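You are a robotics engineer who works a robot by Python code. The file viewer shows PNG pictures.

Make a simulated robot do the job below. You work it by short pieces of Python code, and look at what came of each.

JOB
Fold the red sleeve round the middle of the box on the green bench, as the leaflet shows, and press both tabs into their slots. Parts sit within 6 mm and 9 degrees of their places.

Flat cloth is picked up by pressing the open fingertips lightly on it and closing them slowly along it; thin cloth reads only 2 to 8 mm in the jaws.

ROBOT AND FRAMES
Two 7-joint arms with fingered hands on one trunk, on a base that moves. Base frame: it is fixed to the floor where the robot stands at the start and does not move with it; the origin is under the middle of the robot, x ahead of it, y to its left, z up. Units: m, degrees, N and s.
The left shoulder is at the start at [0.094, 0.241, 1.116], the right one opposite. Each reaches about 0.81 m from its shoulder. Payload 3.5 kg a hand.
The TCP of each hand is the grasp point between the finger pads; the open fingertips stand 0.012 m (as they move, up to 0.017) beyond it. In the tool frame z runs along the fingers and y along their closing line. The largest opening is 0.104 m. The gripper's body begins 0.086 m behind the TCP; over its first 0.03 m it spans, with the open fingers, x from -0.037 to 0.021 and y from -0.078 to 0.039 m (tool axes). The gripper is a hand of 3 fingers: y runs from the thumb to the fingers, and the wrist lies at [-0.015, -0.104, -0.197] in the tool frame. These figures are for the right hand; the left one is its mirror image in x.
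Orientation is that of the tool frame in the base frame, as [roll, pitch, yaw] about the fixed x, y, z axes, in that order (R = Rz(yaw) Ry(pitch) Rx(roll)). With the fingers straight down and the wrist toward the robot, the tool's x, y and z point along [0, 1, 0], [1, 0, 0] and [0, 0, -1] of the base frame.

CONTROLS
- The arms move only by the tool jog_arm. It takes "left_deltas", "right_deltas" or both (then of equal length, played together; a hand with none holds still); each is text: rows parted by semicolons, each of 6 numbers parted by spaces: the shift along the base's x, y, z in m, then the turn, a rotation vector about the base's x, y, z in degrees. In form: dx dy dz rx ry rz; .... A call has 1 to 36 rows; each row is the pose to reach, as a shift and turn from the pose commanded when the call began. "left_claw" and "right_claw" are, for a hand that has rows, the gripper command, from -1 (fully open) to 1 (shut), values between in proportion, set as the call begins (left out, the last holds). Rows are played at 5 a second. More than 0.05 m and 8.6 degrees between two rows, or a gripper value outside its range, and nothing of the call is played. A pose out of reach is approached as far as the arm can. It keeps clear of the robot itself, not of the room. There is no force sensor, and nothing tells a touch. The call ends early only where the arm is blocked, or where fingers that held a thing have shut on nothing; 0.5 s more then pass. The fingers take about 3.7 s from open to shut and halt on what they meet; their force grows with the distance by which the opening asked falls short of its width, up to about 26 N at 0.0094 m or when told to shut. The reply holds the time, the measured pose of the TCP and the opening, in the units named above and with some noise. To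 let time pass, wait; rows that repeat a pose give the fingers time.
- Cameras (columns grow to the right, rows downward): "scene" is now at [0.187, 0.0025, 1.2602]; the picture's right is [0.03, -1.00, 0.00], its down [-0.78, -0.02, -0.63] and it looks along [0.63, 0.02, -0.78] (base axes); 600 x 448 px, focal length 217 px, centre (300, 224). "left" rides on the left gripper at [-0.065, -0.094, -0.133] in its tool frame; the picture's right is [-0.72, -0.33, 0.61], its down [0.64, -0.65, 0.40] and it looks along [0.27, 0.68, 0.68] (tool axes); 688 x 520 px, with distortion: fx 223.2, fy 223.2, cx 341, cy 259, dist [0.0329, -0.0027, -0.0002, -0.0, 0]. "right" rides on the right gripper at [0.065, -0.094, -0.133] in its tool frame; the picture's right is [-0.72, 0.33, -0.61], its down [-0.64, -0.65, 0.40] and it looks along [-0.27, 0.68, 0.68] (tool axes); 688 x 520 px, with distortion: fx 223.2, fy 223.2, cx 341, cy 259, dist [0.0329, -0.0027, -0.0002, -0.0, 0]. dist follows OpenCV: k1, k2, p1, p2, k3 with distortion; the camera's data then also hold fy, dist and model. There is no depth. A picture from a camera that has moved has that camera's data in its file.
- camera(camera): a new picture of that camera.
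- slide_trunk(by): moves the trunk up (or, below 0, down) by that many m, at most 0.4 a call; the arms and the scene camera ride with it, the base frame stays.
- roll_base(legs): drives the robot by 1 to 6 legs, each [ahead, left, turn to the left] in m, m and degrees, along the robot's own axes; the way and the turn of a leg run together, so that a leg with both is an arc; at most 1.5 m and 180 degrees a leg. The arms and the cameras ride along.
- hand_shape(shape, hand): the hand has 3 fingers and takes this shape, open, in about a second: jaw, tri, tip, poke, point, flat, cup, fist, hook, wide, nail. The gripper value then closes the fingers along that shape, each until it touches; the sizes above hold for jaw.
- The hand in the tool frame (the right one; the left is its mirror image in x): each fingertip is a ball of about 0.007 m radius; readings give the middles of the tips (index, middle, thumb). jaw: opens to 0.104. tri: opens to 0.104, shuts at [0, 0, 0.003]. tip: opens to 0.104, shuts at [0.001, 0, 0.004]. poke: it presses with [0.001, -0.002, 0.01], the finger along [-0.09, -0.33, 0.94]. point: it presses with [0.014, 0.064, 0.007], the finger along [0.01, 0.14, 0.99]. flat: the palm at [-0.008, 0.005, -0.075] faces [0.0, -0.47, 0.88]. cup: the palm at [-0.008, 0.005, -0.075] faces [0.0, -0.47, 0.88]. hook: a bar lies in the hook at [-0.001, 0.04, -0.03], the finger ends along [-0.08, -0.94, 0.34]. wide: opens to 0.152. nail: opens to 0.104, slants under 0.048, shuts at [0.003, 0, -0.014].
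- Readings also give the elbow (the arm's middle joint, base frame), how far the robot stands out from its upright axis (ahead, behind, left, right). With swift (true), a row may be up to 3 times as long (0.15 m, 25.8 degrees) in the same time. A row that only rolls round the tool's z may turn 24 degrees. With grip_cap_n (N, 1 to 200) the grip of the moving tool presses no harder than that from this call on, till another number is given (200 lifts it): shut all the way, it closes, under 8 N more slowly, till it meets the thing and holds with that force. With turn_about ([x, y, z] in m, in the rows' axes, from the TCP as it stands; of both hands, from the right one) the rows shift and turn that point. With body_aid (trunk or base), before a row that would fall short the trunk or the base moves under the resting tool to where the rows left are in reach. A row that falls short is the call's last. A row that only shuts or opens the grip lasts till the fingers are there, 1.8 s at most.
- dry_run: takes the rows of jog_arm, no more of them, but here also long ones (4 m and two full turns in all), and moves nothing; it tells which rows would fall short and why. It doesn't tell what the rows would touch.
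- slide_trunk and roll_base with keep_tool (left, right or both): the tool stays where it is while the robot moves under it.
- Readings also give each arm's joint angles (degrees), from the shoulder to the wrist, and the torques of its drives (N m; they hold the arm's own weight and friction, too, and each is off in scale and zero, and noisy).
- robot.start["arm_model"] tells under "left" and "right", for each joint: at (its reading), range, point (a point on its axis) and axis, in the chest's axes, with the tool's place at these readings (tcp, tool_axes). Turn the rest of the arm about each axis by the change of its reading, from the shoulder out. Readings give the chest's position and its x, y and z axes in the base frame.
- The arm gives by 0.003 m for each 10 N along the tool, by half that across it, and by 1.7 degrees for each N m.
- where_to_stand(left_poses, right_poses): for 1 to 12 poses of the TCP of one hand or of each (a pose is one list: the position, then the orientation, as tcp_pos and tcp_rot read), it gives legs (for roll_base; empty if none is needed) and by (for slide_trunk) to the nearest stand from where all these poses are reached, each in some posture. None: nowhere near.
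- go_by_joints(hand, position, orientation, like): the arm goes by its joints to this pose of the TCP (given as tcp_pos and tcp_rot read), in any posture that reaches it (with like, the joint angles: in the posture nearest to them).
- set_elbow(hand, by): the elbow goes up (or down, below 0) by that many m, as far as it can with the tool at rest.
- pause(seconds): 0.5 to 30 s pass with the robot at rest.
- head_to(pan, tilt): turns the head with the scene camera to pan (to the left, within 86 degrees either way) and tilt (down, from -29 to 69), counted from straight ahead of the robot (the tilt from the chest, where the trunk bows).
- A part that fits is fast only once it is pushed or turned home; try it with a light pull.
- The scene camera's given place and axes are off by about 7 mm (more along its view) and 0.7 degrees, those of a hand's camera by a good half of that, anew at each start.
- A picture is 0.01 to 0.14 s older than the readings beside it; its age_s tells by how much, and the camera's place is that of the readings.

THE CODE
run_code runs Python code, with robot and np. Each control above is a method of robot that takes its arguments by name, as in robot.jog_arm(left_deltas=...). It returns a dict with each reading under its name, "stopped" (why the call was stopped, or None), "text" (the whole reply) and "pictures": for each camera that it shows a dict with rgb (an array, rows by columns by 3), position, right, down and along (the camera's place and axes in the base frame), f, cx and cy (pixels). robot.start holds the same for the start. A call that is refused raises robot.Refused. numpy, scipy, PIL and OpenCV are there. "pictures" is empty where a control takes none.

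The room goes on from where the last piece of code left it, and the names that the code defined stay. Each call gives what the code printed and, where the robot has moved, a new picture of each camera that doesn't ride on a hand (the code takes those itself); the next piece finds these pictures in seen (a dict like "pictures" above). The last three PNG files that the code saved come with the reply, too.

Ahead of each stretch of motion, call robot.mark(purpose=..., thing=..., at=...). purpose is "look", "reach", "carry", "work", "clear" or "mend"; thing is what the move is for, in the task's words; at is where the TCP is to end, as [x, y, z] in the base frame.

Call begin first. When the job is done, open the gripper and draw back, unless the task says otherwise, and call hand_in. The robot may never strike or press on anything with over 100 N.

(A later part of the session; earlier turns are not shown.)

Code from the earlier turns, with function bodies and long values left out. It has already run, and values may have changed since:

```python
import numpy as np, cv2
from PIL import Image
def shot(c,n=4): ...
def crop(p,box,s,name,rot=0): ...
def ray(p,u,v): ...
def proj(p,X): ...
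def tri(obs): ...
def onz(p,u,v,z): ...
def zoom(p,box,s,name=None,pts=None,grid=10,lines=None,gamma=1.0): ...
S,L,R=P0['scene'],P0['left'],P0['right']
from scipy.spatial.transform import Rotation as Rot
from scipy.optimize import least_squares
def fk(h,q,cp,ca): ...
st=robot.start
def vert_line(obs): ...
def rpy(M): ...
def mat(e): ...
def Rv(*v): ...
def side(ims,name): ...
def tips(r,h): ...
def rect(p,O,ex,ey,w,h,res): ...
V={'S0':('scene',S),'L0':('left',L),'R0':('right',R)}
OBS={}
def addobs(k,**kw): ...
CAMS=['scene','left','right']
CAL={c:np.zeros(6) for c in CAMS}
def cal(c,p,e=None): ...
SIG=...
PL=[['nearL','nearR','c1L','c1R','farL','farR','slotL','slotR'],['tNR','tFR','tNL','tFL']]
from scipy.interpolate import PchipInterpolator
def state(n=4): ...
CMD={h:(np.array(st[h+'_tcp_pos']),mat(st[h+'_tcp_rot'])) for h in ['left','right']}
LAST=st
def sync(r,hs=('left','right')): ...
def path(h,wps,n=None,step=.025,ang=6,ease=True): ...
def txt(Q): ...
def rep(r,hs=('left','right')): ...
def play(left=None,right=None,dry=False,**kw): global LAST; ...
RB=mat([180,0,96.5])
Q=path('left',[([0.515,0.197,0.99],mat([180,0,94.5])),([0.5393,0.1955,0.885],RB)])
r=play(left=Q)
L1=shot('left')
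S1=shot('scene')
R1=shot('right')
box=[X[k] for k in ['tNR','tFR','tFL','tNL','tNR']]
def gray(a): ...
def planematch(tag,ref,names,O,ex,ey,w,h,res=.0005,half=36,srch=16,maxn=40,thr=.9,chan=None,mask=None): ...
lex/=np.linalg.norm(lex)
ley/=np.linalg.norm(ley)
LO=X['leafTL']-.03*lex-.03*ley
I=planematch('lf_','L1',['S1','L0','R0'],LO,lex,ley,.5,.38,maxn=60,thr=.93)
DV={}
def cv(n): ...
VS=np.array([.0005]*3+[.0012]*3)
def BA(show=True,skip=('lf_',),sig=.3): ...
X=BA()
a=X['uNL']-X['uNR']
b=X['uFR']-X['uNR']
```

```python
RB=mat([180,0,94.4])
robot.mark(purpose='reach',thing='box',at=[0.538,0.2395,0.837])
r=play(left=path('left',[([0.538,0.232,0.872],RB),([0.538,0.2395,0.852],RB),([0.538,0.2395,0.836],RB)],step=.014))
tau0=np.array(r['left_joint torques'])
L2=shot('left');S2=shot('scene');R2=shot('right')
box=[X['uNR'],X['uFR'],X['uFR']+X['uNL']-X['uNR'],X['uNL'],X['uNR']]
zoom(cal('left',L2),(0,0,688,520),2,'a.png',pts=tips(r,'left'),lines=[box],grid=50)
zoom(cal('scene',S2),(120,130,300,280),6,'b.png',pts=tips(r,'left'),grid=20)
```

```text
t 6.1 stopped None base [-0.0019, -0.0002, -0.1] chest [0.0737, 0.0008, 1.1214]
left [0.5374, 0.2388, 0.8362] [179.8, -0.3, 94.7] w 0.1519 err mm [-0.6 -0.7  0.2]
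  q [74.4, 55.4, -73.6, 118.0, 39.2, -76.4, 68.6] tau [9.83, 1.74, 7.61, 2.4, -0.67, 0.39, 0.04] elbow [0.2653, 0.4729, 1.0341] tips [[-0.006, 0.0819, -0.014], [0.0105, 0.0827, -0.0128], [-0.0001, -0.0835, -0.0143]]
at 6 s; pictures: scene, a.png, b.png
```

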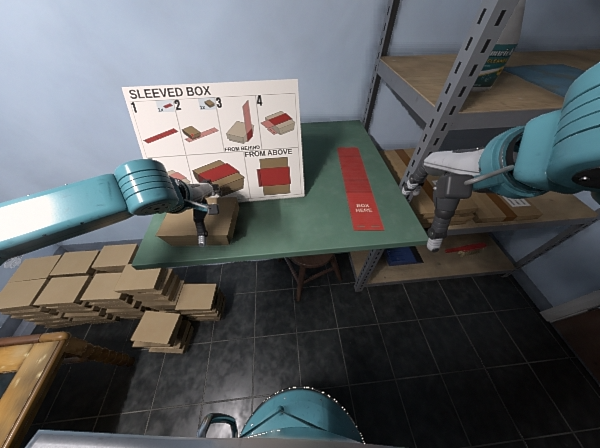

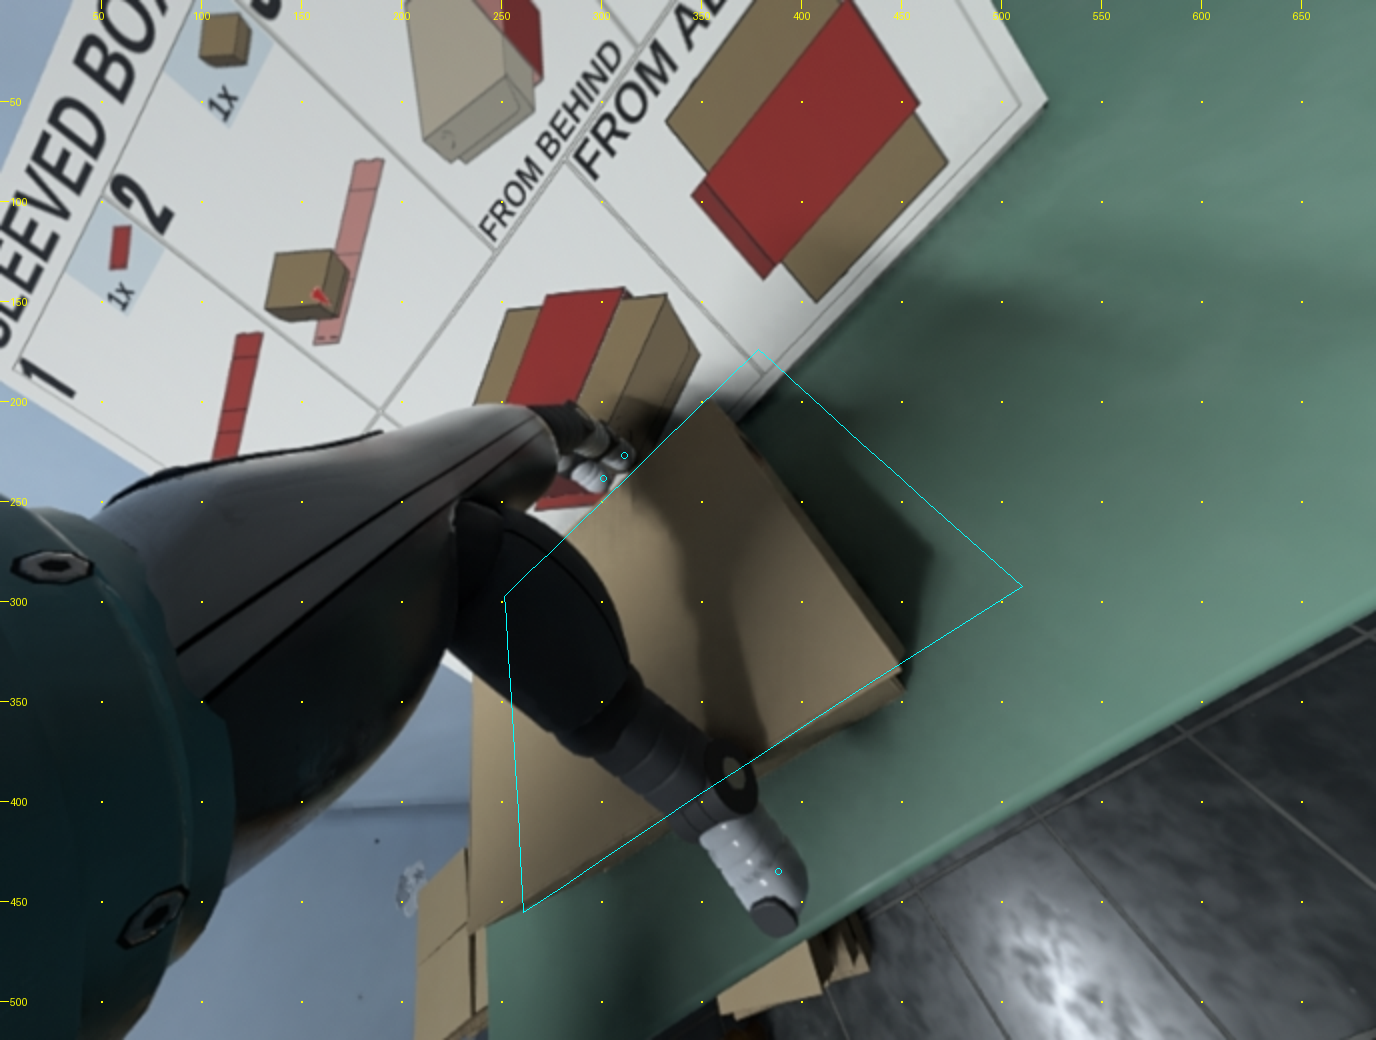

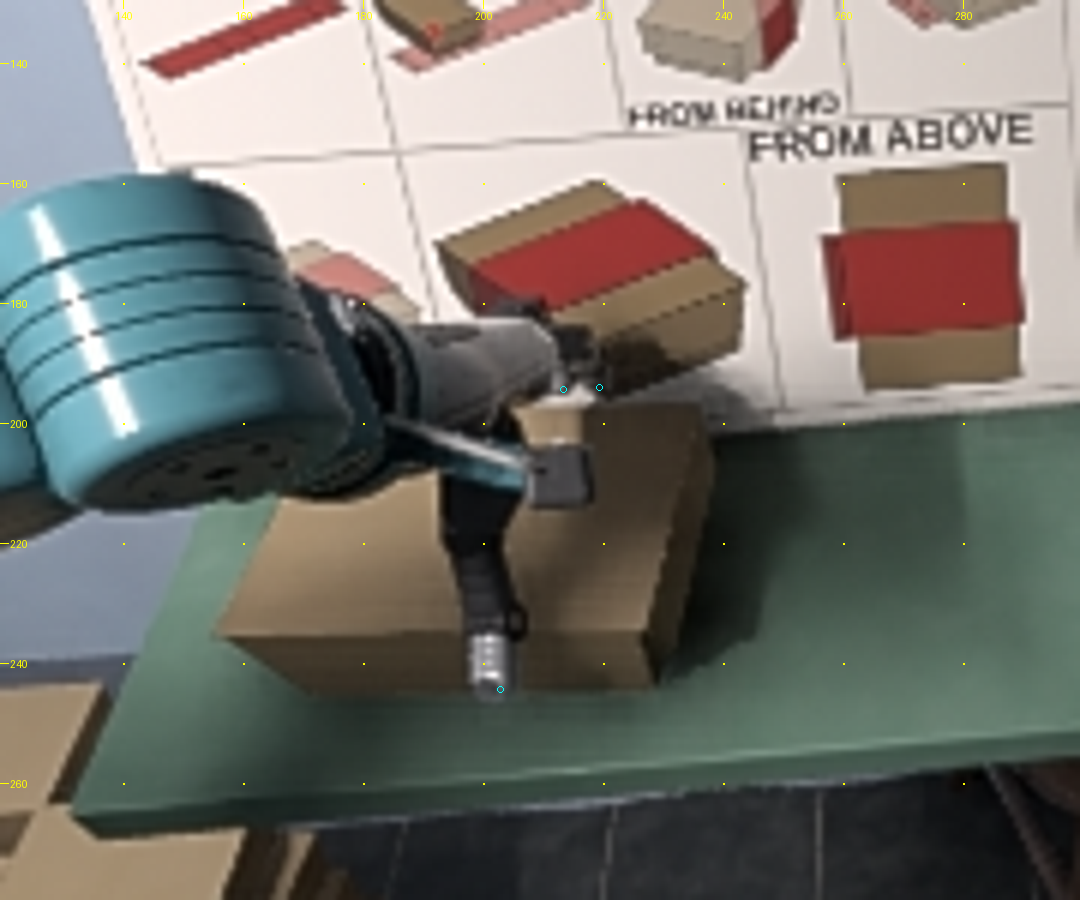

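```python
import time
time.sleep(1.0)
L2b=shot('left');S2b=shot('scene')
print(np.abs(L2b['rgb'].astype(int)-L2['rgb']).max(),np.abs(S2b['rgb'].astype(int)-S2['rgb']).max(), L2['position'],L2b['position'],L2['along'],L2b['along'])
V.update(S2=('scene',S2b),L2=('left',L2b),R2=('right',R2))
for k in [k for k in OBS if k.startswith('lf_')]: OBS.pop(k)
lex=X['leafTR']-X['leafTL']; lex/=np.linalg.norm(lex); ley=X['leafBR']-X['leafTR']; ley/=np.linalg.norm(ley)
LO=X['leafTL']-.03*lex-.03*ley
mask=np.zeros((760,1000),np.uint8); mask[:610]=1; mask[:,640:]=1
I=planematch('lf_','L1',['S2','L0','R0','L2'],LO,lex,ley,.5,.38,maxn=60,thr=.93,mask=mask)
X=BA()
zoom(cv('L2'),(220,180,480,480),4.5,'a.png',gamma=.6)
zoom(cv('R2'),(0,0,160,130),7,'b.png',gamma=.6)
```

```text
3 3 [0.4484 0.1668 0.969 ] [0.4484 0.1668 0.969 ] [ 0.6611  0.3269 -0.6753] [ 0.6611  0.3269 -0.6753]
lf_ 31 {'S2': 28, 'L0': 21, 'R0': 8, 'L2': 16}
scene [0.5353 1.5011 2.9558] [ 0.2473 -0.3345 -0.1555] sd [2.1 2.  2.8] [0.16 0.18 0.19]
left [0.9727 0.1624 0.8507] [-0.3697  0.2792  0.1814] sd [1.9 1.8 2.6] [0.16 0.16 0.18]
right [ 0.2526 -0.8305 -4.5838] [ 0.1613 -0.1795 -0.0984] sd [1.8 1.9 2.8] [0.18 0.17 0.18]
S0 [ 0.   0.1  0.4 -0.   0.1  0.1]
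L0 [-0.2  0.6  0.  -0.8  0.  -0.5]
R0 [-0.3 -0.4 -0.7  0.8 -0.8 -0. ]
S1 [-0.1 -0.2 -0.   0.1 -0.2 -0.1]
L1 [ 0.9  0.3 -0.6  0.3  0.6  0.5]
R1 [ 0.3  0.4  0.6 -0.6  0.6 -0.1]
S2 [ 0.1  0.1 -0.3  0.  -0.  -0. ]
L2 [-0.5 -1.   0.6  0.2 -0.4  0.1]
nearL [ 0.5427 -0.1244  0.8027] [2.6 2.  3.1] {'S0': (0.1, 0.0), 'L0': (0.0, 0.0), 'R0': (0.0, -0.1)}
nearR [ 0.5464 -0.2052  0.8024] [2.7 2.3 3.1] {'S0': (-0.3, -0.2), 'L0': (0.2, 0.0), 'R0': (0.1, -0.3)}
c1L [ 0.692  -0.1185  0.8025] [3.  2.2 3.1] {'S0': (-0.1, -0.2), 'L0': (0.4, 0.1), 'R0': (0.1, -0.4)}
c1R [ 0.6945 -0.1985  0.8029] [3.1 2.4 3.1] {'S0': (0.0, -0.3), 'L0': (-0.1, -0.0), 'R0': (-0.2, 0.4)}
farL [ 0.9423 -0.1083  0.8028] [4.2 2.7 3.1] {'S0': (0.1, -0.1), 'L0': (0.0, 0.0), 'R0': (-0.1, 0.0)}
farR [ 0.9462 -0.1878  0.8028] [4.3 2.9 3.1] {'S0': (-0.2, -0.1), 'L0': (-0.0, -0.1), 'R0': (-0.1, 0.2)}
tNR [0.48   0.1045 0.8542] [2.3 1.9 2.5] {'S0': (0.3, 0.2), 'L0': (-0.0, -0.1), 'R0': (-0.0, -0.1)}
tFR [0.6052 0.1185 0.8542] [2.5 2.  2.6] {'S0': (0.0, 0.3), 'L0': (0.2, 0.5), 'R0': (0.4, -0.3)}
tNL [0.4617 0.27   0.8543] [2.4 2.1 2.6] {'S0': (-0.1, 0.2), 'L0': (-0.0, -0.1)}
tFL [0.5861 0.284  0.8542] [2.6 2.2 2.6] {'S0': (0.0, -0.3), 'L0': (0.1, 0.2)}
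leafBR [0.6691 0.0074 0.8038] [2.6 2.  2.8] {'S0': (0.2, -0.6), 'L0': (-0.0, -0.8), 'R0': (-0.1, -0.1), 'L1': (0.2, 0.4)}
leafTR [0.8187 0.0315 1.0649] [4.8 2.3 2.8] {'S0': (-0.0, 0.2), 'L0': (-0.1, -0.1)}
benchFR [ 1.1669 -0.2273  0.7991] [7.8 4.  4.3] {'S0': (0.6, 0.5), 'L0': (-0.1, 0.2), 'R0': (0.2, -0.5)}
benchNL [0.4206 0.4085 0.8003] [2.6 3.3 4.1] {'S0': (-0.0, 0.0), 'L0': (0.0, -0.0)}
slotL [ 0.5577 -0.1438  0.803 ] [2.7 2.1 3.1] {'S0': (-0.2, 0.1), 'L0': (-0.1, 0.0), 'R0': (0.2, 0.2)}
slotR [ 0.5591 -0.1842  0.8031] [2.7 2.2 3.1] {'S0': (-0.1, 0.1), 'L0': (-0.2, 0.0), 'R0': (0.1, 0.4)}
leafTL [0.7487 0.4479 1.067 ] [3.5 3.3 2.6] {'S1': (-0.1, 0.1), 'L1': (0.0, -0.1)}
uNR [0.4808 0.1533 0.8542] [2.3 1.9 2.6] {'S1': (0.1, -0.3), 'L1': (0.0, 0.1)}
uFR [0.6041 0.1628 0.8546] [2.5 2.  2.6] {'S1': (0.1, 0.2), 'L1': (-0.1, 0.1), 'R1': (0.1, 0.1)}
uNL [0.4676 0.3183 0.8545] [2.4 2.4 2.6] {'S1': (-0.1, -0.0), 'L1': (0.1, -0.0)}
at 6 s; pictures: a.png, b.png
```

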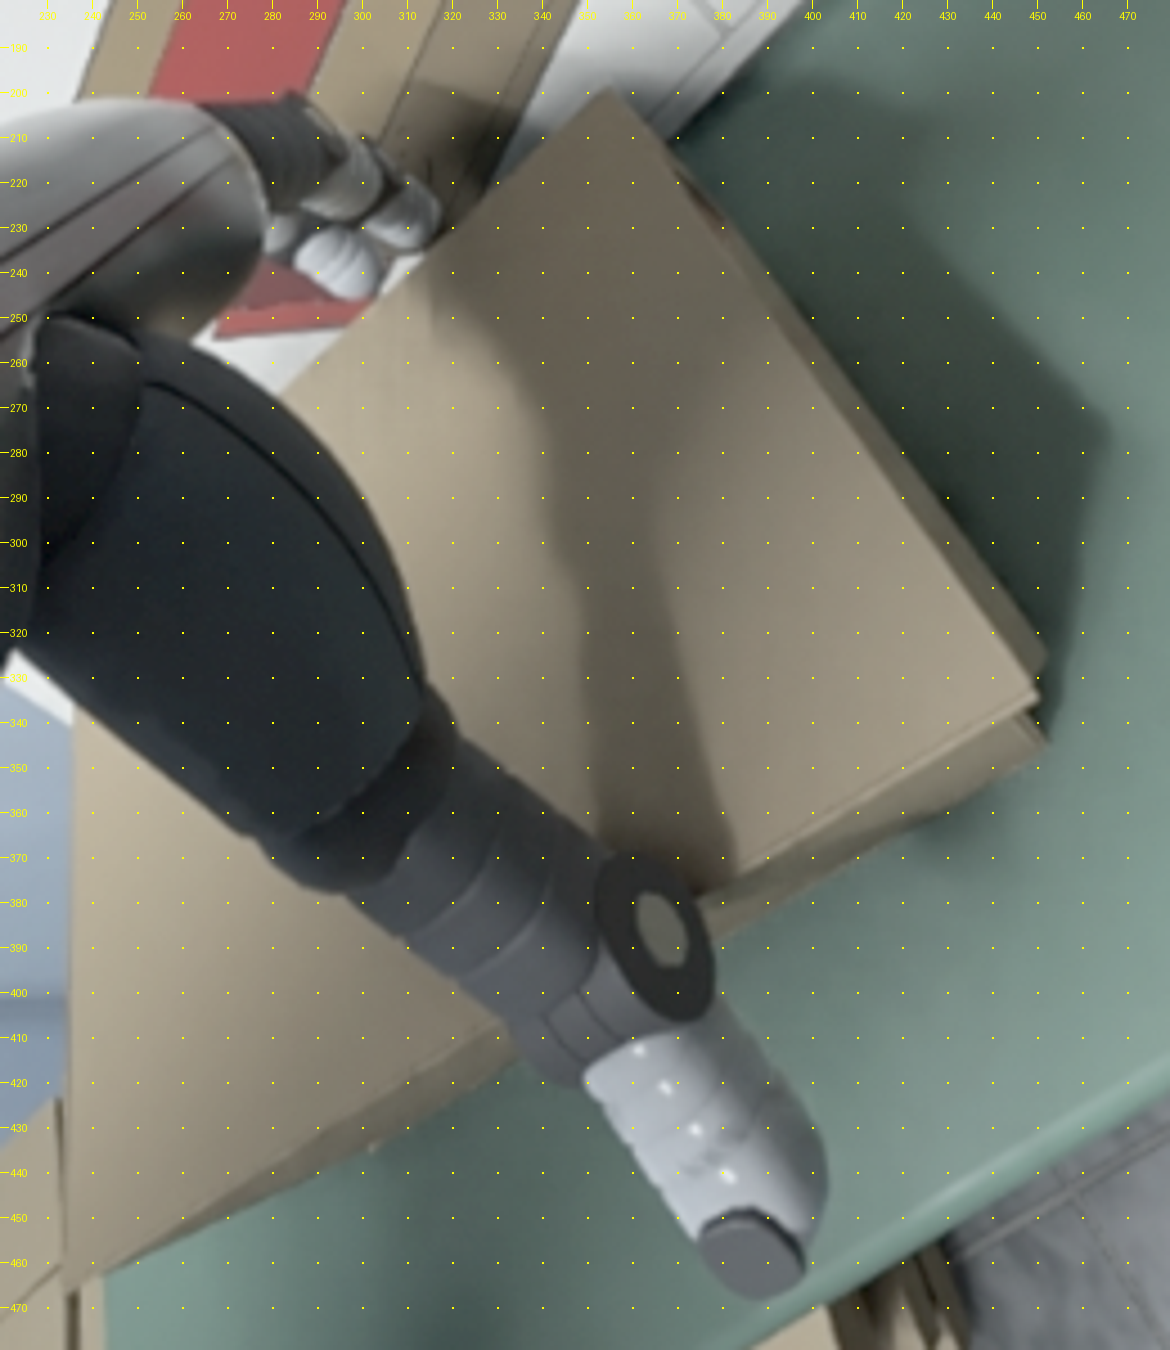

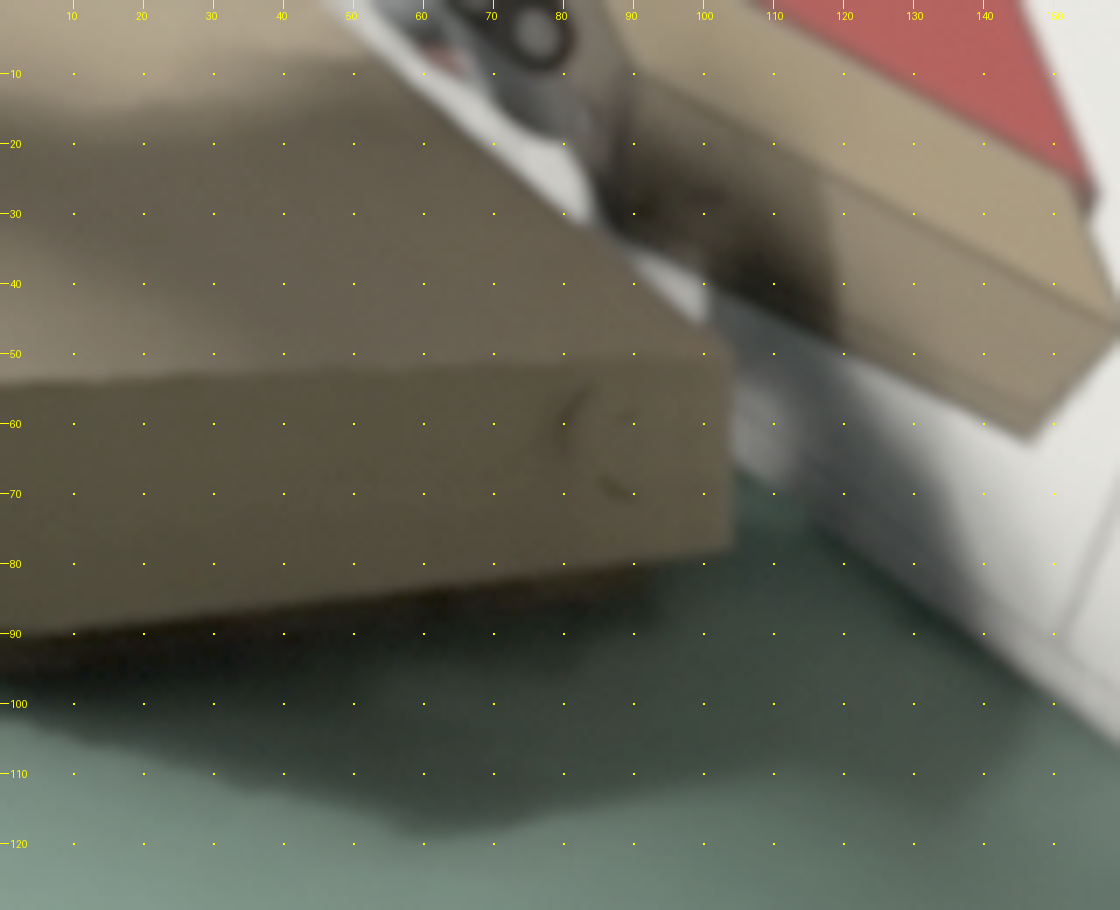

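```python
addobs('vFR',L2=(355,198.5),R2=(104.3,50.3),S2=(235.8,196.8))
addobs('vNR',L2=(449.3,333),S2=(227,234.5))
addobs('vNL',L2=(233.5,467.3),S2=(155,235.3))
PL.append(['vFR','vNR','vNL','uNR'])
X=BA(False)
for k in ['vFR','vNR','vNL','nearL']: print(k,X[k],{n:tuple(np.round(proj(cv(n),X[k])-uv,1).tolist()) for n,uv in OBS[k].items()})
a=X['vNL']-X['vNR'];b=X['vFR']-X['vNR'];print(np.linalg.norm(a),np.linalg.norm(b),np.degrees(np.arctan2(-a[0],a[1])),np.degrees(np.arctan2(b[1],b[0])),(X['vNL']+X['vFR'])/2)
LF=np.array([X[k] for k in X if k.startswith('lf_')]); co=np.linalg.lstsq(np.c_[np.ones(len(LF)),LF[:,1:]],LF[:,0],rcond=None)[0]; print(co,co@[1,.295,.845])
```

```text
vFR [0.6044 0.1892 0.8536] {'L2': (-0.1, -0.1), 'R2': (-0.1, -0.1), 'S2': (0.5, 0.2)}
vNR [0.4797 0.1832 0.8538] {'L2': (0.0, -0.0), 'S2': (-0.2, -0.0)}
vNL [0.4709 0.3483 0.854 ] {'L2': (0.0, -0.0), 'S2': (-0.1, 0.2)}
nearL [ 0.5426 -0.1245  0.8028] {'S0': (0.1, 0.0), 'L0': (0.0, 0.0), 'R0': (0.0, -0.1)}
0.16532417762363263 0.12483029330798112 3.0615569273662486 2.741330172933502 [0.5376 0.2687 0.8538]
[ 0.1906 -0.1645  0.5915] 0.6419061917943915
at 6 s; pictures: none, as the robot has not moved
```

```python
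RB=mat([180,0,92.7])
robot.mark(purpose='reach',thing='box',at=[0.538,0.268,0.835])
r=play(left=path('left',[([0.538,0.2683,0.835],RB)],step=.012),left_claw=-0.88)
tau0=np.array(r['left_joint torques'])
L3=shot('left')
box=[X['vNR'],X['vFR'],X['vFR']+X['vNL']-X['vNR'],X['vNL'],X['vNR']]
zoom(cal('left',L3),(150,120,600,520),2.5,'a.png',pts=tips(r,'left'),lines=[box],grid=50)
```

```text
t 7.4 stopped None base [-0.0019, -0.0002, -0.1] chest [0.0737, 0.0007, 1.1214]
left [0.5379, 0.2675, 0.8372] [179.9, -0.2, 93.1] w 0.1428 err mm [-0.1 -0.8  2.2]
  q [73.7, 60.3, -72.6, 117.4, 41.7, -71.3, 63.7] tau [8.14, 2.81, 6.54, 2.03, -0.51, 0.29, 0.02] elbow [0.2499, 0.4883, 1.0435] tips [[-0.0059, 0.0751, -0.0089], [0.011, 0.077, -0.009], [0.0001, -0.074, -0.0067]]
at 7 s; pictures: scene, a.png
```

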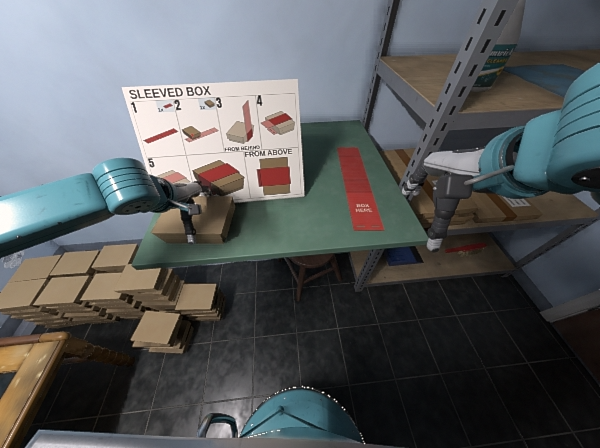

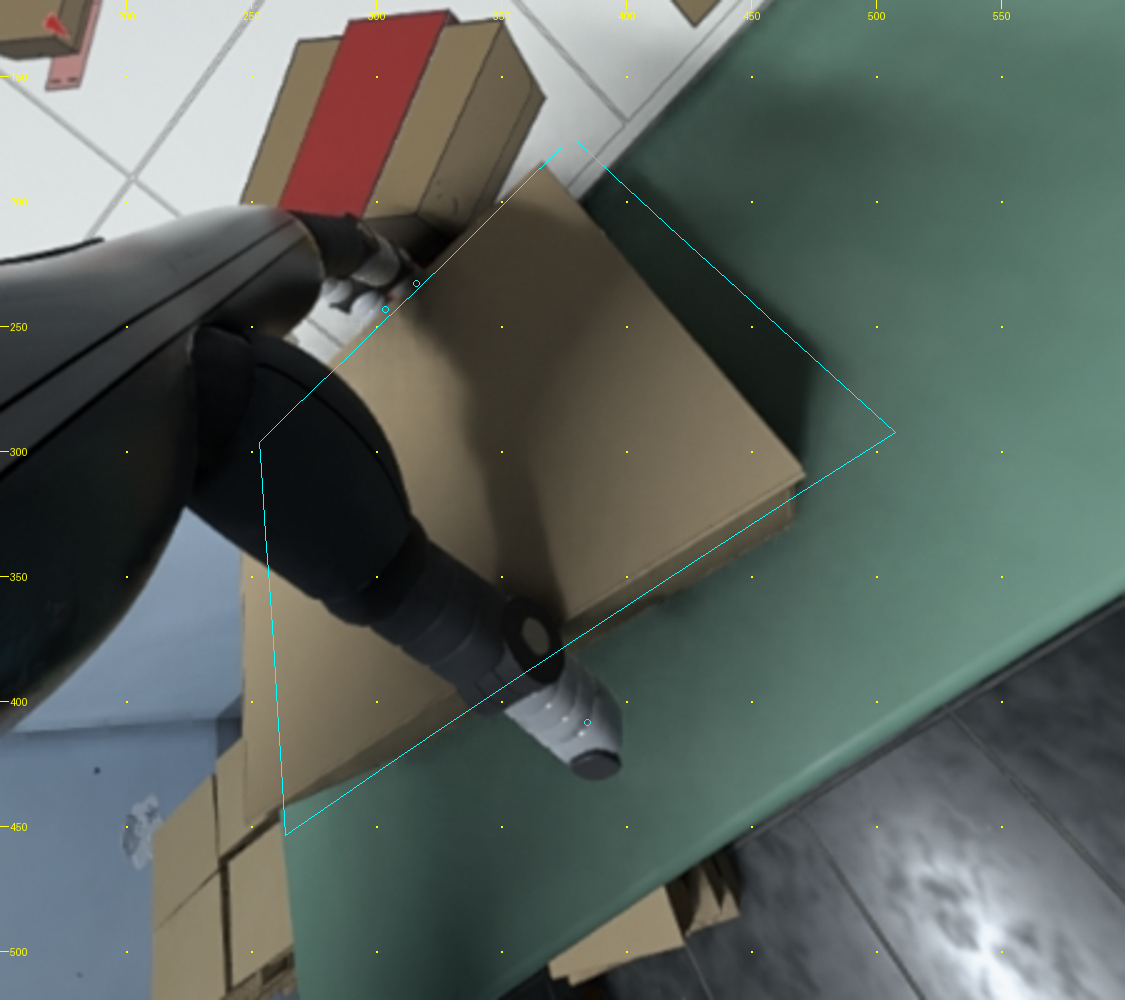

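```python
p=cal('left',L3)
c={k:onz(p,*uv,.8538) for k,uv in dict(FR=(366.5,183.5),NR=(470.5,308),NL=(246.5,449)).items()}
a=c['NL']-c['NR'];bc=(c['NL']+c['FR'])/2;yaw=np.degrees(np.arctan2(-a[0],a[1]));print(c,bc,yaw)
assert 0.275<bc[1]<0.295 and abs(bc[0]-.54)<.006
tg=np.array([bc[0]+.0005,bc[1]+.009,0.834]); RB=mat([180,0,90+yaw-.6])
robot.mark(purpose='reach',thing='box',at=tg.tolist())
Q=path('left',[(tg,RB)],n=2,ease=False); Q=np.vstack([Q]+[Q[-1:]]*4)
r=play(left=Q,left_claw=1,grip_cap_n=18)
L4=shot('left');S4=shot('scene')
zoom(cal('left',L4),(150,120,600,520),3,'a.png',pts=tips(r,'left'),grid=20,gamma=.7)
```

```text
{'FR': array([0.6061, 0.2007, 0.8538]), 'NR': array([0.4817, 0.1988, 0.8538]), 'NL': array([0.4781, 0.3656, 0.8538])} [0.5421 0.2832 0.8538] 1.2121429510128081
t 9.2 stopped None base [-0.0019, -0.0002, -0.1] chest [0.0734, 0.0007, 1.1214]
left [0.5436, 0.2931, 0.8357] [179.6, -0.2, 90.8] w 0.129 err mm [1.  0.9 1.7]
  q [73.1, 63.8, -71.9, 115.1, 44.4, -65.6, 57.7] tau [7.36, 3.25, 6.08, 1.78, 0.08, 0.04, 0.0] elbow [0.2356, 0.4992, 1.0514] tips [[-0.0064, 0.0715, -0.0046], [0.0112, 0.0701, -0.003], [-0.0005, -0.0694, -0.0036]]
at 9 s; pictures: scene, a.png
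```

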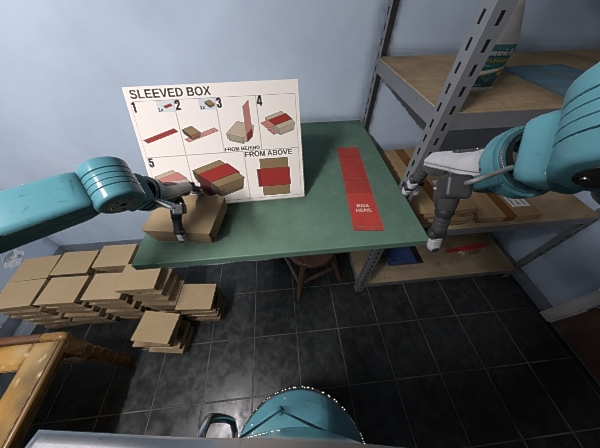

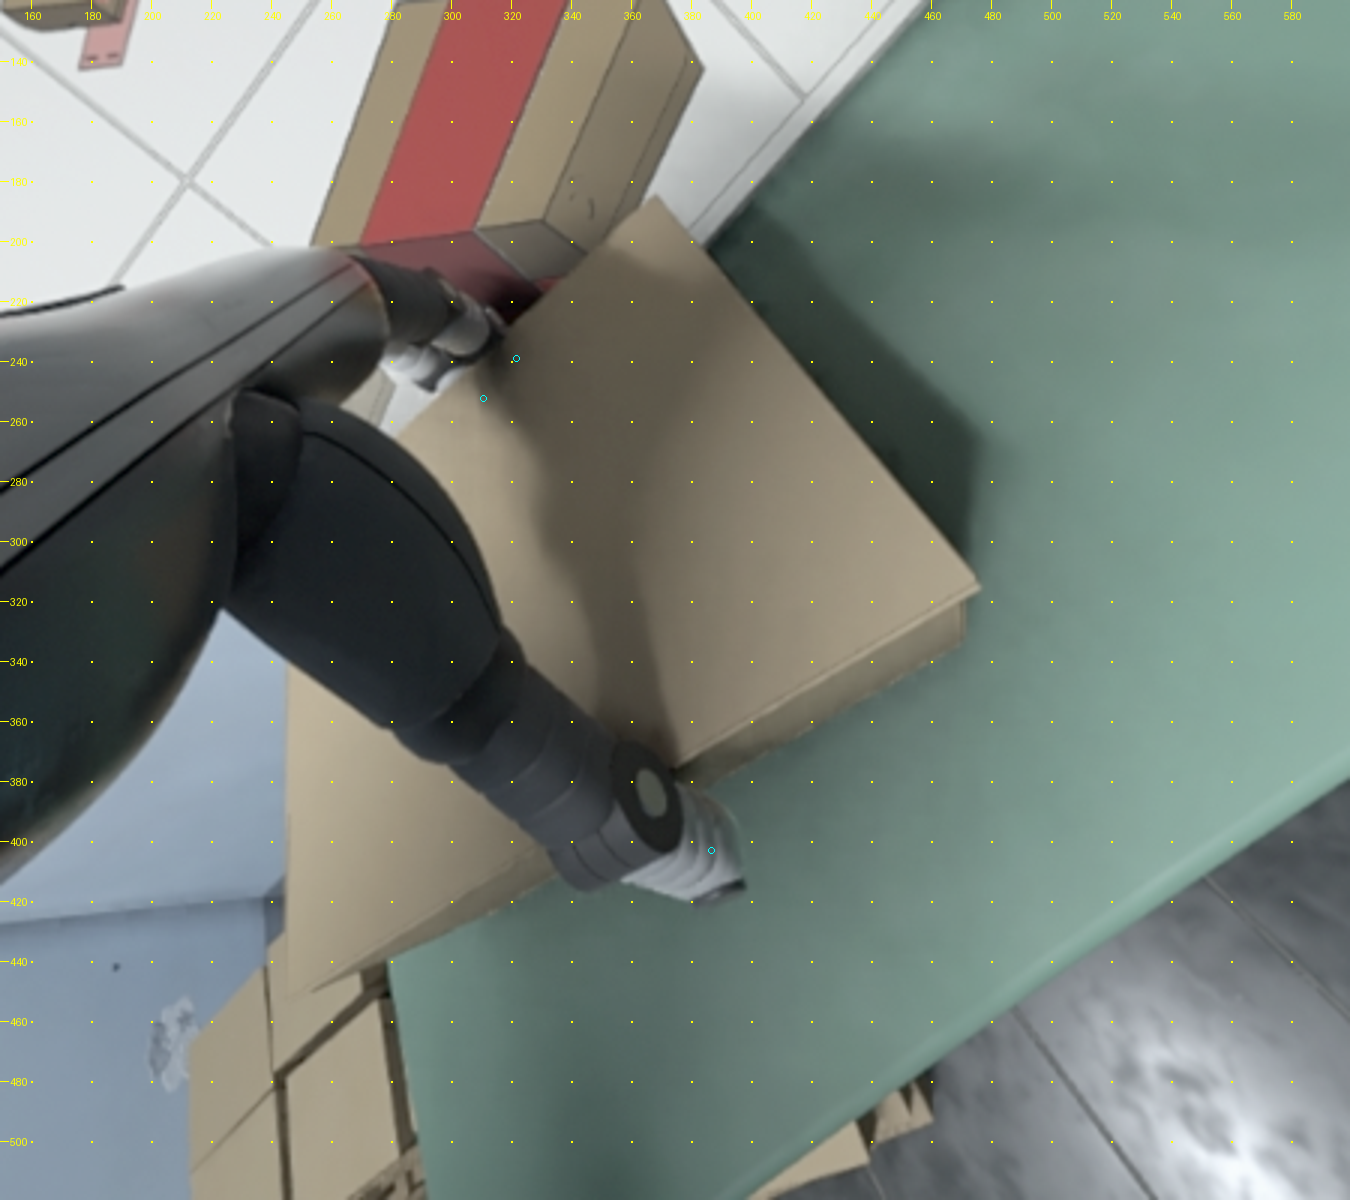

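```python
RB=mat([180,0,92])
Q=path('left',[([0.538,0.285,0.868],CMD['left'][1]),([0.522,0.21,0.905],RB),([0.51,0.06,0.905],RB)],step=.026)
play(left=Q,dry=True)
robot.mark(purpose='carry',thing='box',at=[0.632,-0.18,0.838])
r=play(left=Q)
L5=shot('left');S5=shot('scene');R5=shot('right'); r5=r
zoom(cal('left',L5),(0,0,688,520),2,'a.png',pts=tips(r,'left'),grid=50,gamma=.7)
zoom(cal('right',R5),(0,0,688,520),2,'b.png',grid=50,gamma=.7)
```

```text
every row is in reach
left fingertips at the last pose, as now bent (base frame): [[0.581, 0.056, 0.91], [0.579, 0.073, 0.908], [0.441, 0.057, 0.909]]
t 12.5 stopped None base [-0.0019, -0.0002, -0.1] chest [0.0739, 0.0009, 1.1209]
left [0.5085, 0.0598, 0.9044] [-179.9, -0.2, 92.0] w 0.1266 err mm [-1.5 -0.2 -0.6]
  q [86.5, 25.0, -76.2, 116.5, 42.8, -100.6, 83.0] tau [12.48, -0.54, 7.6, 1.43, -0.8, 0.22, 0.02] elbow [0.3713, 0.3399, 1.0446] tips [[-0.0059, 0.0704, -0.005], [0.0113, 0.068, -0.0021], [0.0004, -0.067, -0.0039]]
at 13 s; pictures: scene, a.png, b.png
```

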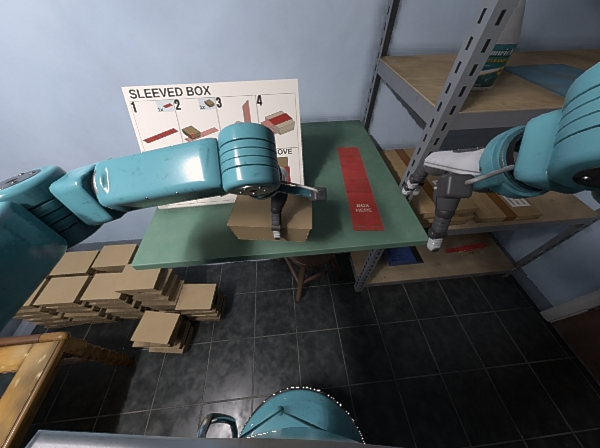

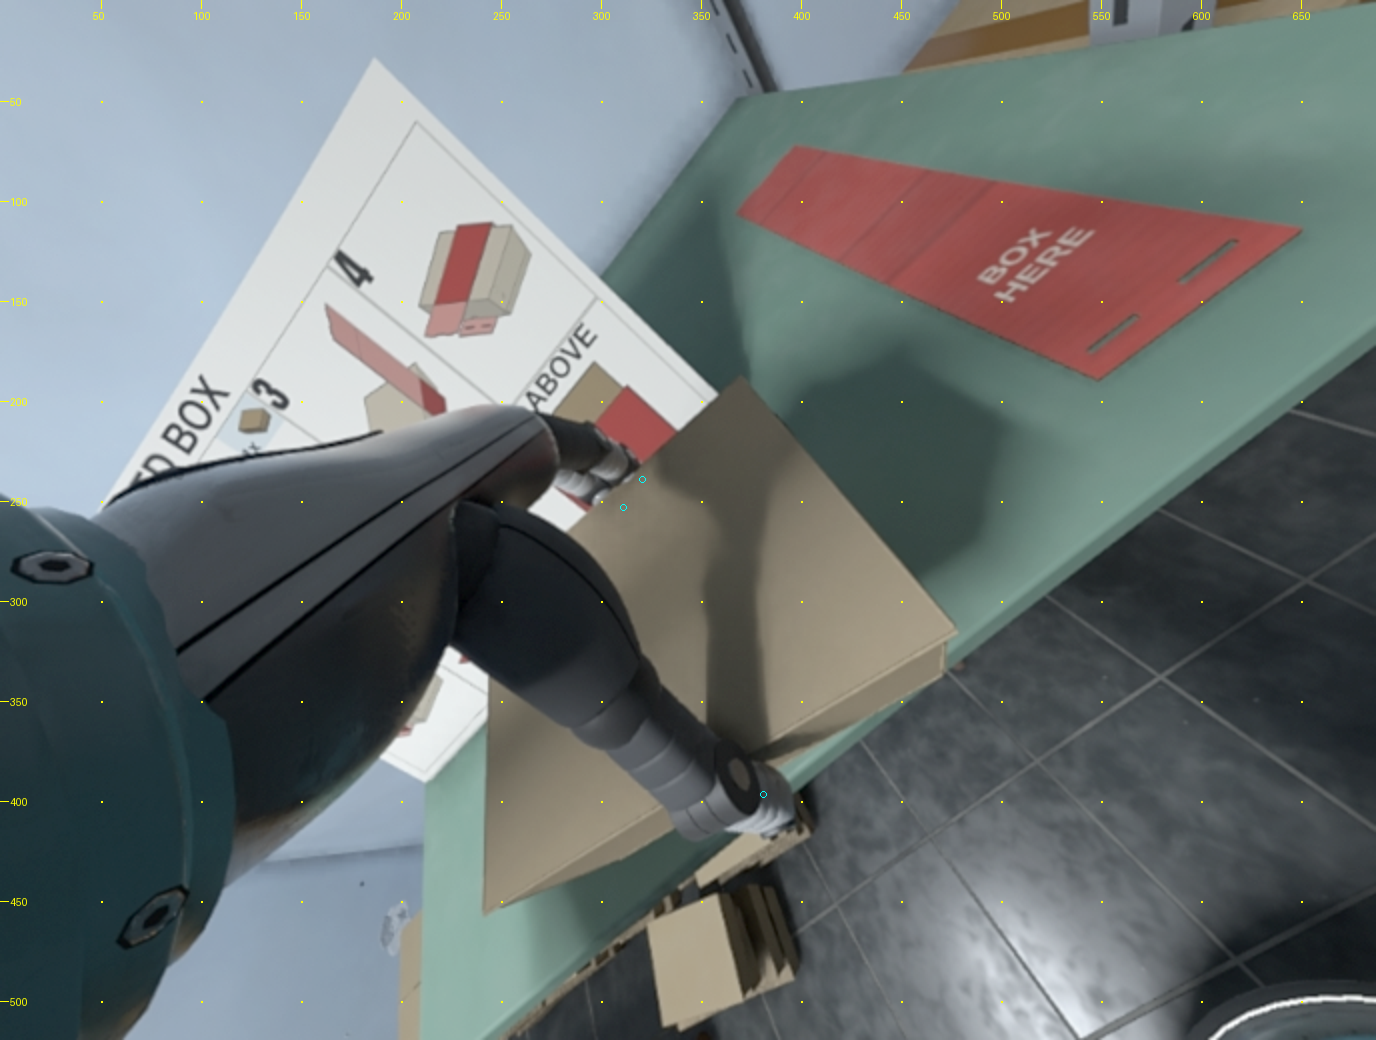

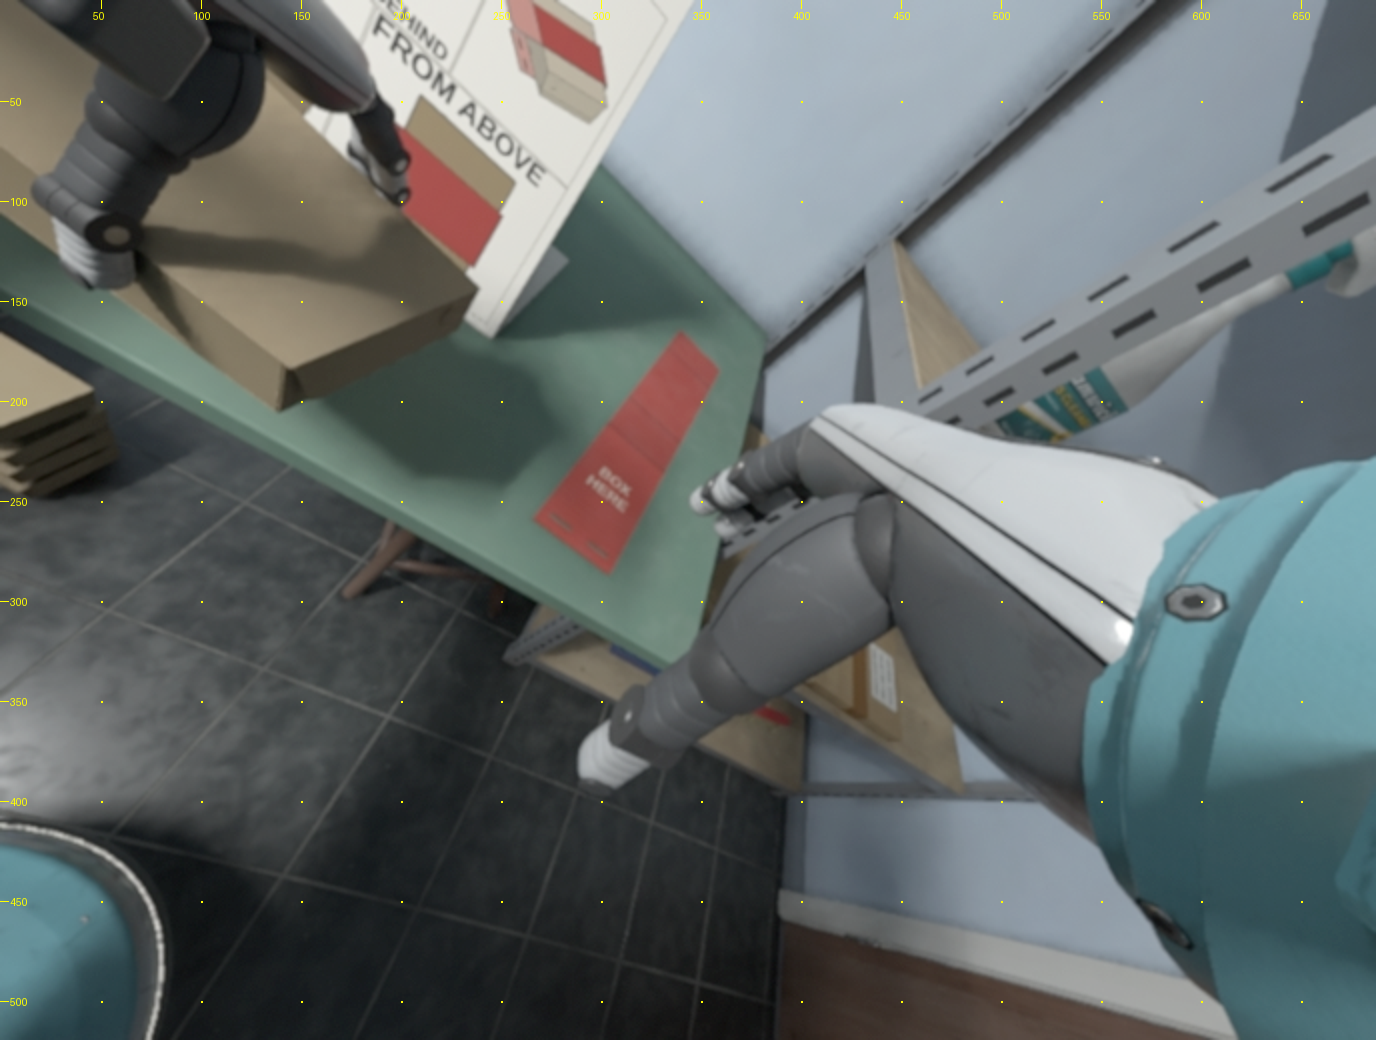

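```python
V.update(S5=('scene',S5),L5=('left',L5),R5=('right',R5),L4=('left',L4))
for k in [k for k in OBS if k.startswith('lf_')]: OBS.pop(k)
I=planematch('lf_a','L1',['S2','L0','R0','L2','L4','L5'],LO,lex,ley,.5,.38,maxn=40,thr=.93,mask=mask)
m2=np.zeros((760,1000),np.uint8); m2[:400,660:920]=1
I=planematch('lf_b','L5',['S2','L0','R0'],LO,lex,ley,.5,.38,maxn=10,thr=.93,mask=m2)
BO=np.array([1.02,-0.06,0.801]);bex=np.array([0,-1.,0]);bey=np.array([-1.,0,0])
I=planematch('lf_s','L5',['S2','L0','R0'],BO,bex,bey,.2,.53,maxn=14,thr=.93,chan=lambda a:a[...,0]-a[...,1])
addobs('leafTR',L5=(186.5,28))
addobs('wFR',L5=(370.3,186.3),R5=(238.7,144.5))
X=BA()
for k in X:
    if k.startswith('lf_s'): print(k,X[k],list(OBS[k]))
zoom(cv('L5'),(360,60,520,150),9,'a.png',gamma=.7)
zoom(cv('L5'),(500,90,660,200),9,'b.png',gamma=.7)
side([zoom(cv('L5'),(440,290,500,350),10,gamma=.7),zoom(cv('R5'),(120,130,260,215),7,gamma=.7)],'c.png')
```

```text
lf_a 27 {'S2': 24, 'L0': 17, 'R0': 6, 'L2': 14, 'L4': 8, 'L5': 7}
lf_b 8 {'S2': 7, 'L0': 7, 'R0': 6}
lf_s 7 {'S2': 3, 'L0': 7, 'R0': 5}
scene [-0.5731  1.6254  2.9037] [ 0.2916 -0.1625  0.0565] sd [1.9 1.9 2.7] [0.15 0.15 0.15]
left [ 1.0892 -0.6051  1.0176] [-0.1957  0.2995  0.3867] sd [1.8 1.7 2.6] [0.12 0.13 0.14]
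right [ 0.3891 -0.3369 -4.8497] [ 0.1273 -0.1878  0.1494] sd [1.8 1.8 2.7] [0.15 0.15 0.15]
S0 [-0.1  0.   0.4 -0.1  0.1 -0.2]
L0 [-0.5  0.9 -0.2 -1.   0.2 -0.8]
R0 [-0.3  0.1 -0.3  0.2 -0.5  0.2]
S1 [-0.1 -0.2 -0.   0.2 -0.2 -0. ]
L1 [ 0.8  0.4 -0.8  0.4  0.9  0.4]
R1 [ 0.4  0.7  1.  -1.1  1.  -0.2]
S2 [ 0.1  0.3 -0.4  0.1  0.   0.3]
L2 [-0.8 -1.2  0.9  0.2 -0.4  0.1]
R2 [-0.4 -0.2 -0.6  0.5 -0.8 -0.1]
L5 [-0.4 -0.7  0.6  0.1 -0.5  0.1]
R5 [ 0.4 -0.6 -0.1  0.4  0.2  0.3]
L4 [ 1.2  0.4 -0.5  0.   0.1  0.4]
nearL [ 0.5422 -0.1249  0.8031] [2.4 1.9 2.8] {'S0': (0.1, 0.0), 'L0': (0.1, 0.1), 'R0': (0.1, -0.2)}
nearR [ 0.5455 -0.2057  0.8027] [2.5 2.  2.8] {'S0': (-0.3, -0.1), 'L0': (0.2, 0.1), 'R0': (0.1, -0.4)}
c1L [ 0.6915 -0.1197  0.8028] [2.7 2.  2.8] {'S0': (-0.1, -0.2), 'L0': (0.4, 0.2), 'R0': (0.2, -0.4)}
c1R [ 0.6935 -0.1996  0.8032] [2.7 2.1 2.8] {'S0': (0.0, -0.2), 'L0': (-0.1, 0.0), 'R0': (-0.1, 0.3)}
farL [ 0.942  -0.1106  0.8031] [3.5 2.3 2.8] {'S0': (0.1, -0.1), 'L0': (0.0, 0.1), 'R0': (-0.0, -0.0)}
farR [ 0.9454 -0.1901  0.8031] [3.6 2.5 2.8] {'S0': (-0.2, -0.1), 'L0': (0.0, -0.0), 'R0': (0.0, 0.1)}
tNR [0.4805 0.1041 0.8547] [2.2 1.8 2.4] {'S0': (0.4, 0.1), 'L0': (-0.0, -0.1), 'R0': (-0.0, -0.1)}
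tFR [0.6058 0.1175 0.8547] [2.3 1.9 2.5] {'S0': (0.1, 0.3), 'L0': (0.1, 0.5), 'R0': (0.4, -0.3)}
tNL [0.4629 0.2696 0.8547] [2.3 1.9 2.5] {'S0': (-0.0, 0.2), 'L0': (-0.0, -0.1)}
tFL [0.5874 0.2832 0.8546] [2.5 2.  2.5] {'S0': (0.1, -0.4), 'L0': (0.1, 0.2)}
leafBR [0.6692 0.0063 0.8042] [2.4 1.9 2.6] {'S0': (0.2, -0.6), 'L0': (-0.1, -0.7), 'R0': (-0.1, -0.2), 'L1': (0.2, 0.4)}
leafTR [0.8132 0.0306 1.067 ] [2.6 2.  2.5] {'S0': (-0.4, 0.2), 'L0': (-0.1, -0.1), 'L5': (0.1, -0.1)}
benchFR [ 1.1658 -0.2304  0.7996] [7.  3.6 4.1] {'S0': (0.6, 0.6), 'L0': (-0.0, 0.2), 'R0': (0.4, -0.5)}
benchNL [0.4225 0.4085 0.8004] [2.5 3.1 3.9] {'S0': (-0.0, 0.0), 'L0': (0.0, -0.0)}
slotL [ 0.5571 -0.1444  0.8033] [2.4 1.9 2.8] {'S0': (-0.1, 0.1), 'L0': (-0.1, 0.1), 'R0': (0.2, 0.2)}
slotR [ 0.5583 -0.1847  0.8034] [2.4 2.  2.8] {'S0': (-0.1, 0.1), 'L0': (-0.1, 0.1), 'R0': (0.1, 0.3)}
leafTL [0.7505 0.4458 1.0677] [3.2 2.8 2.5] {'S1': (-0.0, 0.1), 'L1': (0.0, -0.0)}
uNR [0.4816 0.1529 0.8546] [2.2 1.8 2.5] {'S1': (0.1, -0.3), 'L1': (0.0, 0.1)}
uFR [0.6048 0.1618 0.8552] [2.4 1.9 2.5] {'S1': (0.1, 0.2), 'L1': (-0.2, 0.1), 'R1': (0.1, 0.1)}
uNL [0.4692 0.3179 0.8549] [2.3 2.1 2.5] {'S1': (-0.1, -0.0), 'L1': (0.1, -0.0)}
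vFR [0.6052 0.1884 0.8542] [2.5 1.8 2.5] {'L2': (-0.1, -0.1), 'R2': (-0.1, -0.0), 'S2': (0.5, 0.2)}
vNR [0.4806 0.1829 0.8544] [2.2 1.8 2.5] {'L2': (0.0, -0.0), 'S2': (-0.2, -0.0)}
vNL [0.4725 0.348  0.8546] [2.3 2.2 2.5] {'L2': (0.0, -0.0), 'S2': (-0.1, 0.2)}
wFR [ 0.5697 -0.0104  0.9231] [3.3 1.8 3. ] {'L5': (0.1, 0.1), 'R5': (0.1, -0.1)}
lf_s1 [ 0.5458 -0.1285  0.8033] ['L5', 'S2', 'L0', 'R0']
lf_s2 [ 0.5577 -0.1748  0.8029] ['L5', 'L0', 'R0']
lf_s3 [ 0.6146 -0.1433  0.8038] ['L5', 'L0']
lf_s4 [ 0.639  -0.1746  0.8029] ['L5', 'L0']
lf_s5 [ 0.9399 -0.1865  0.8038] ['L5', 'S2', 'L0', 'R0']
lf_s6 [ 0.6139 -0.1798  0.8038] ['L5', 'L0', 'R0']
lf_s7 [ 0.9375 -0.1148  0.8027] ['L5', 'S2', 'L0', 'R0']
at 13 s; pictures: a.png, b.png, c.png
```

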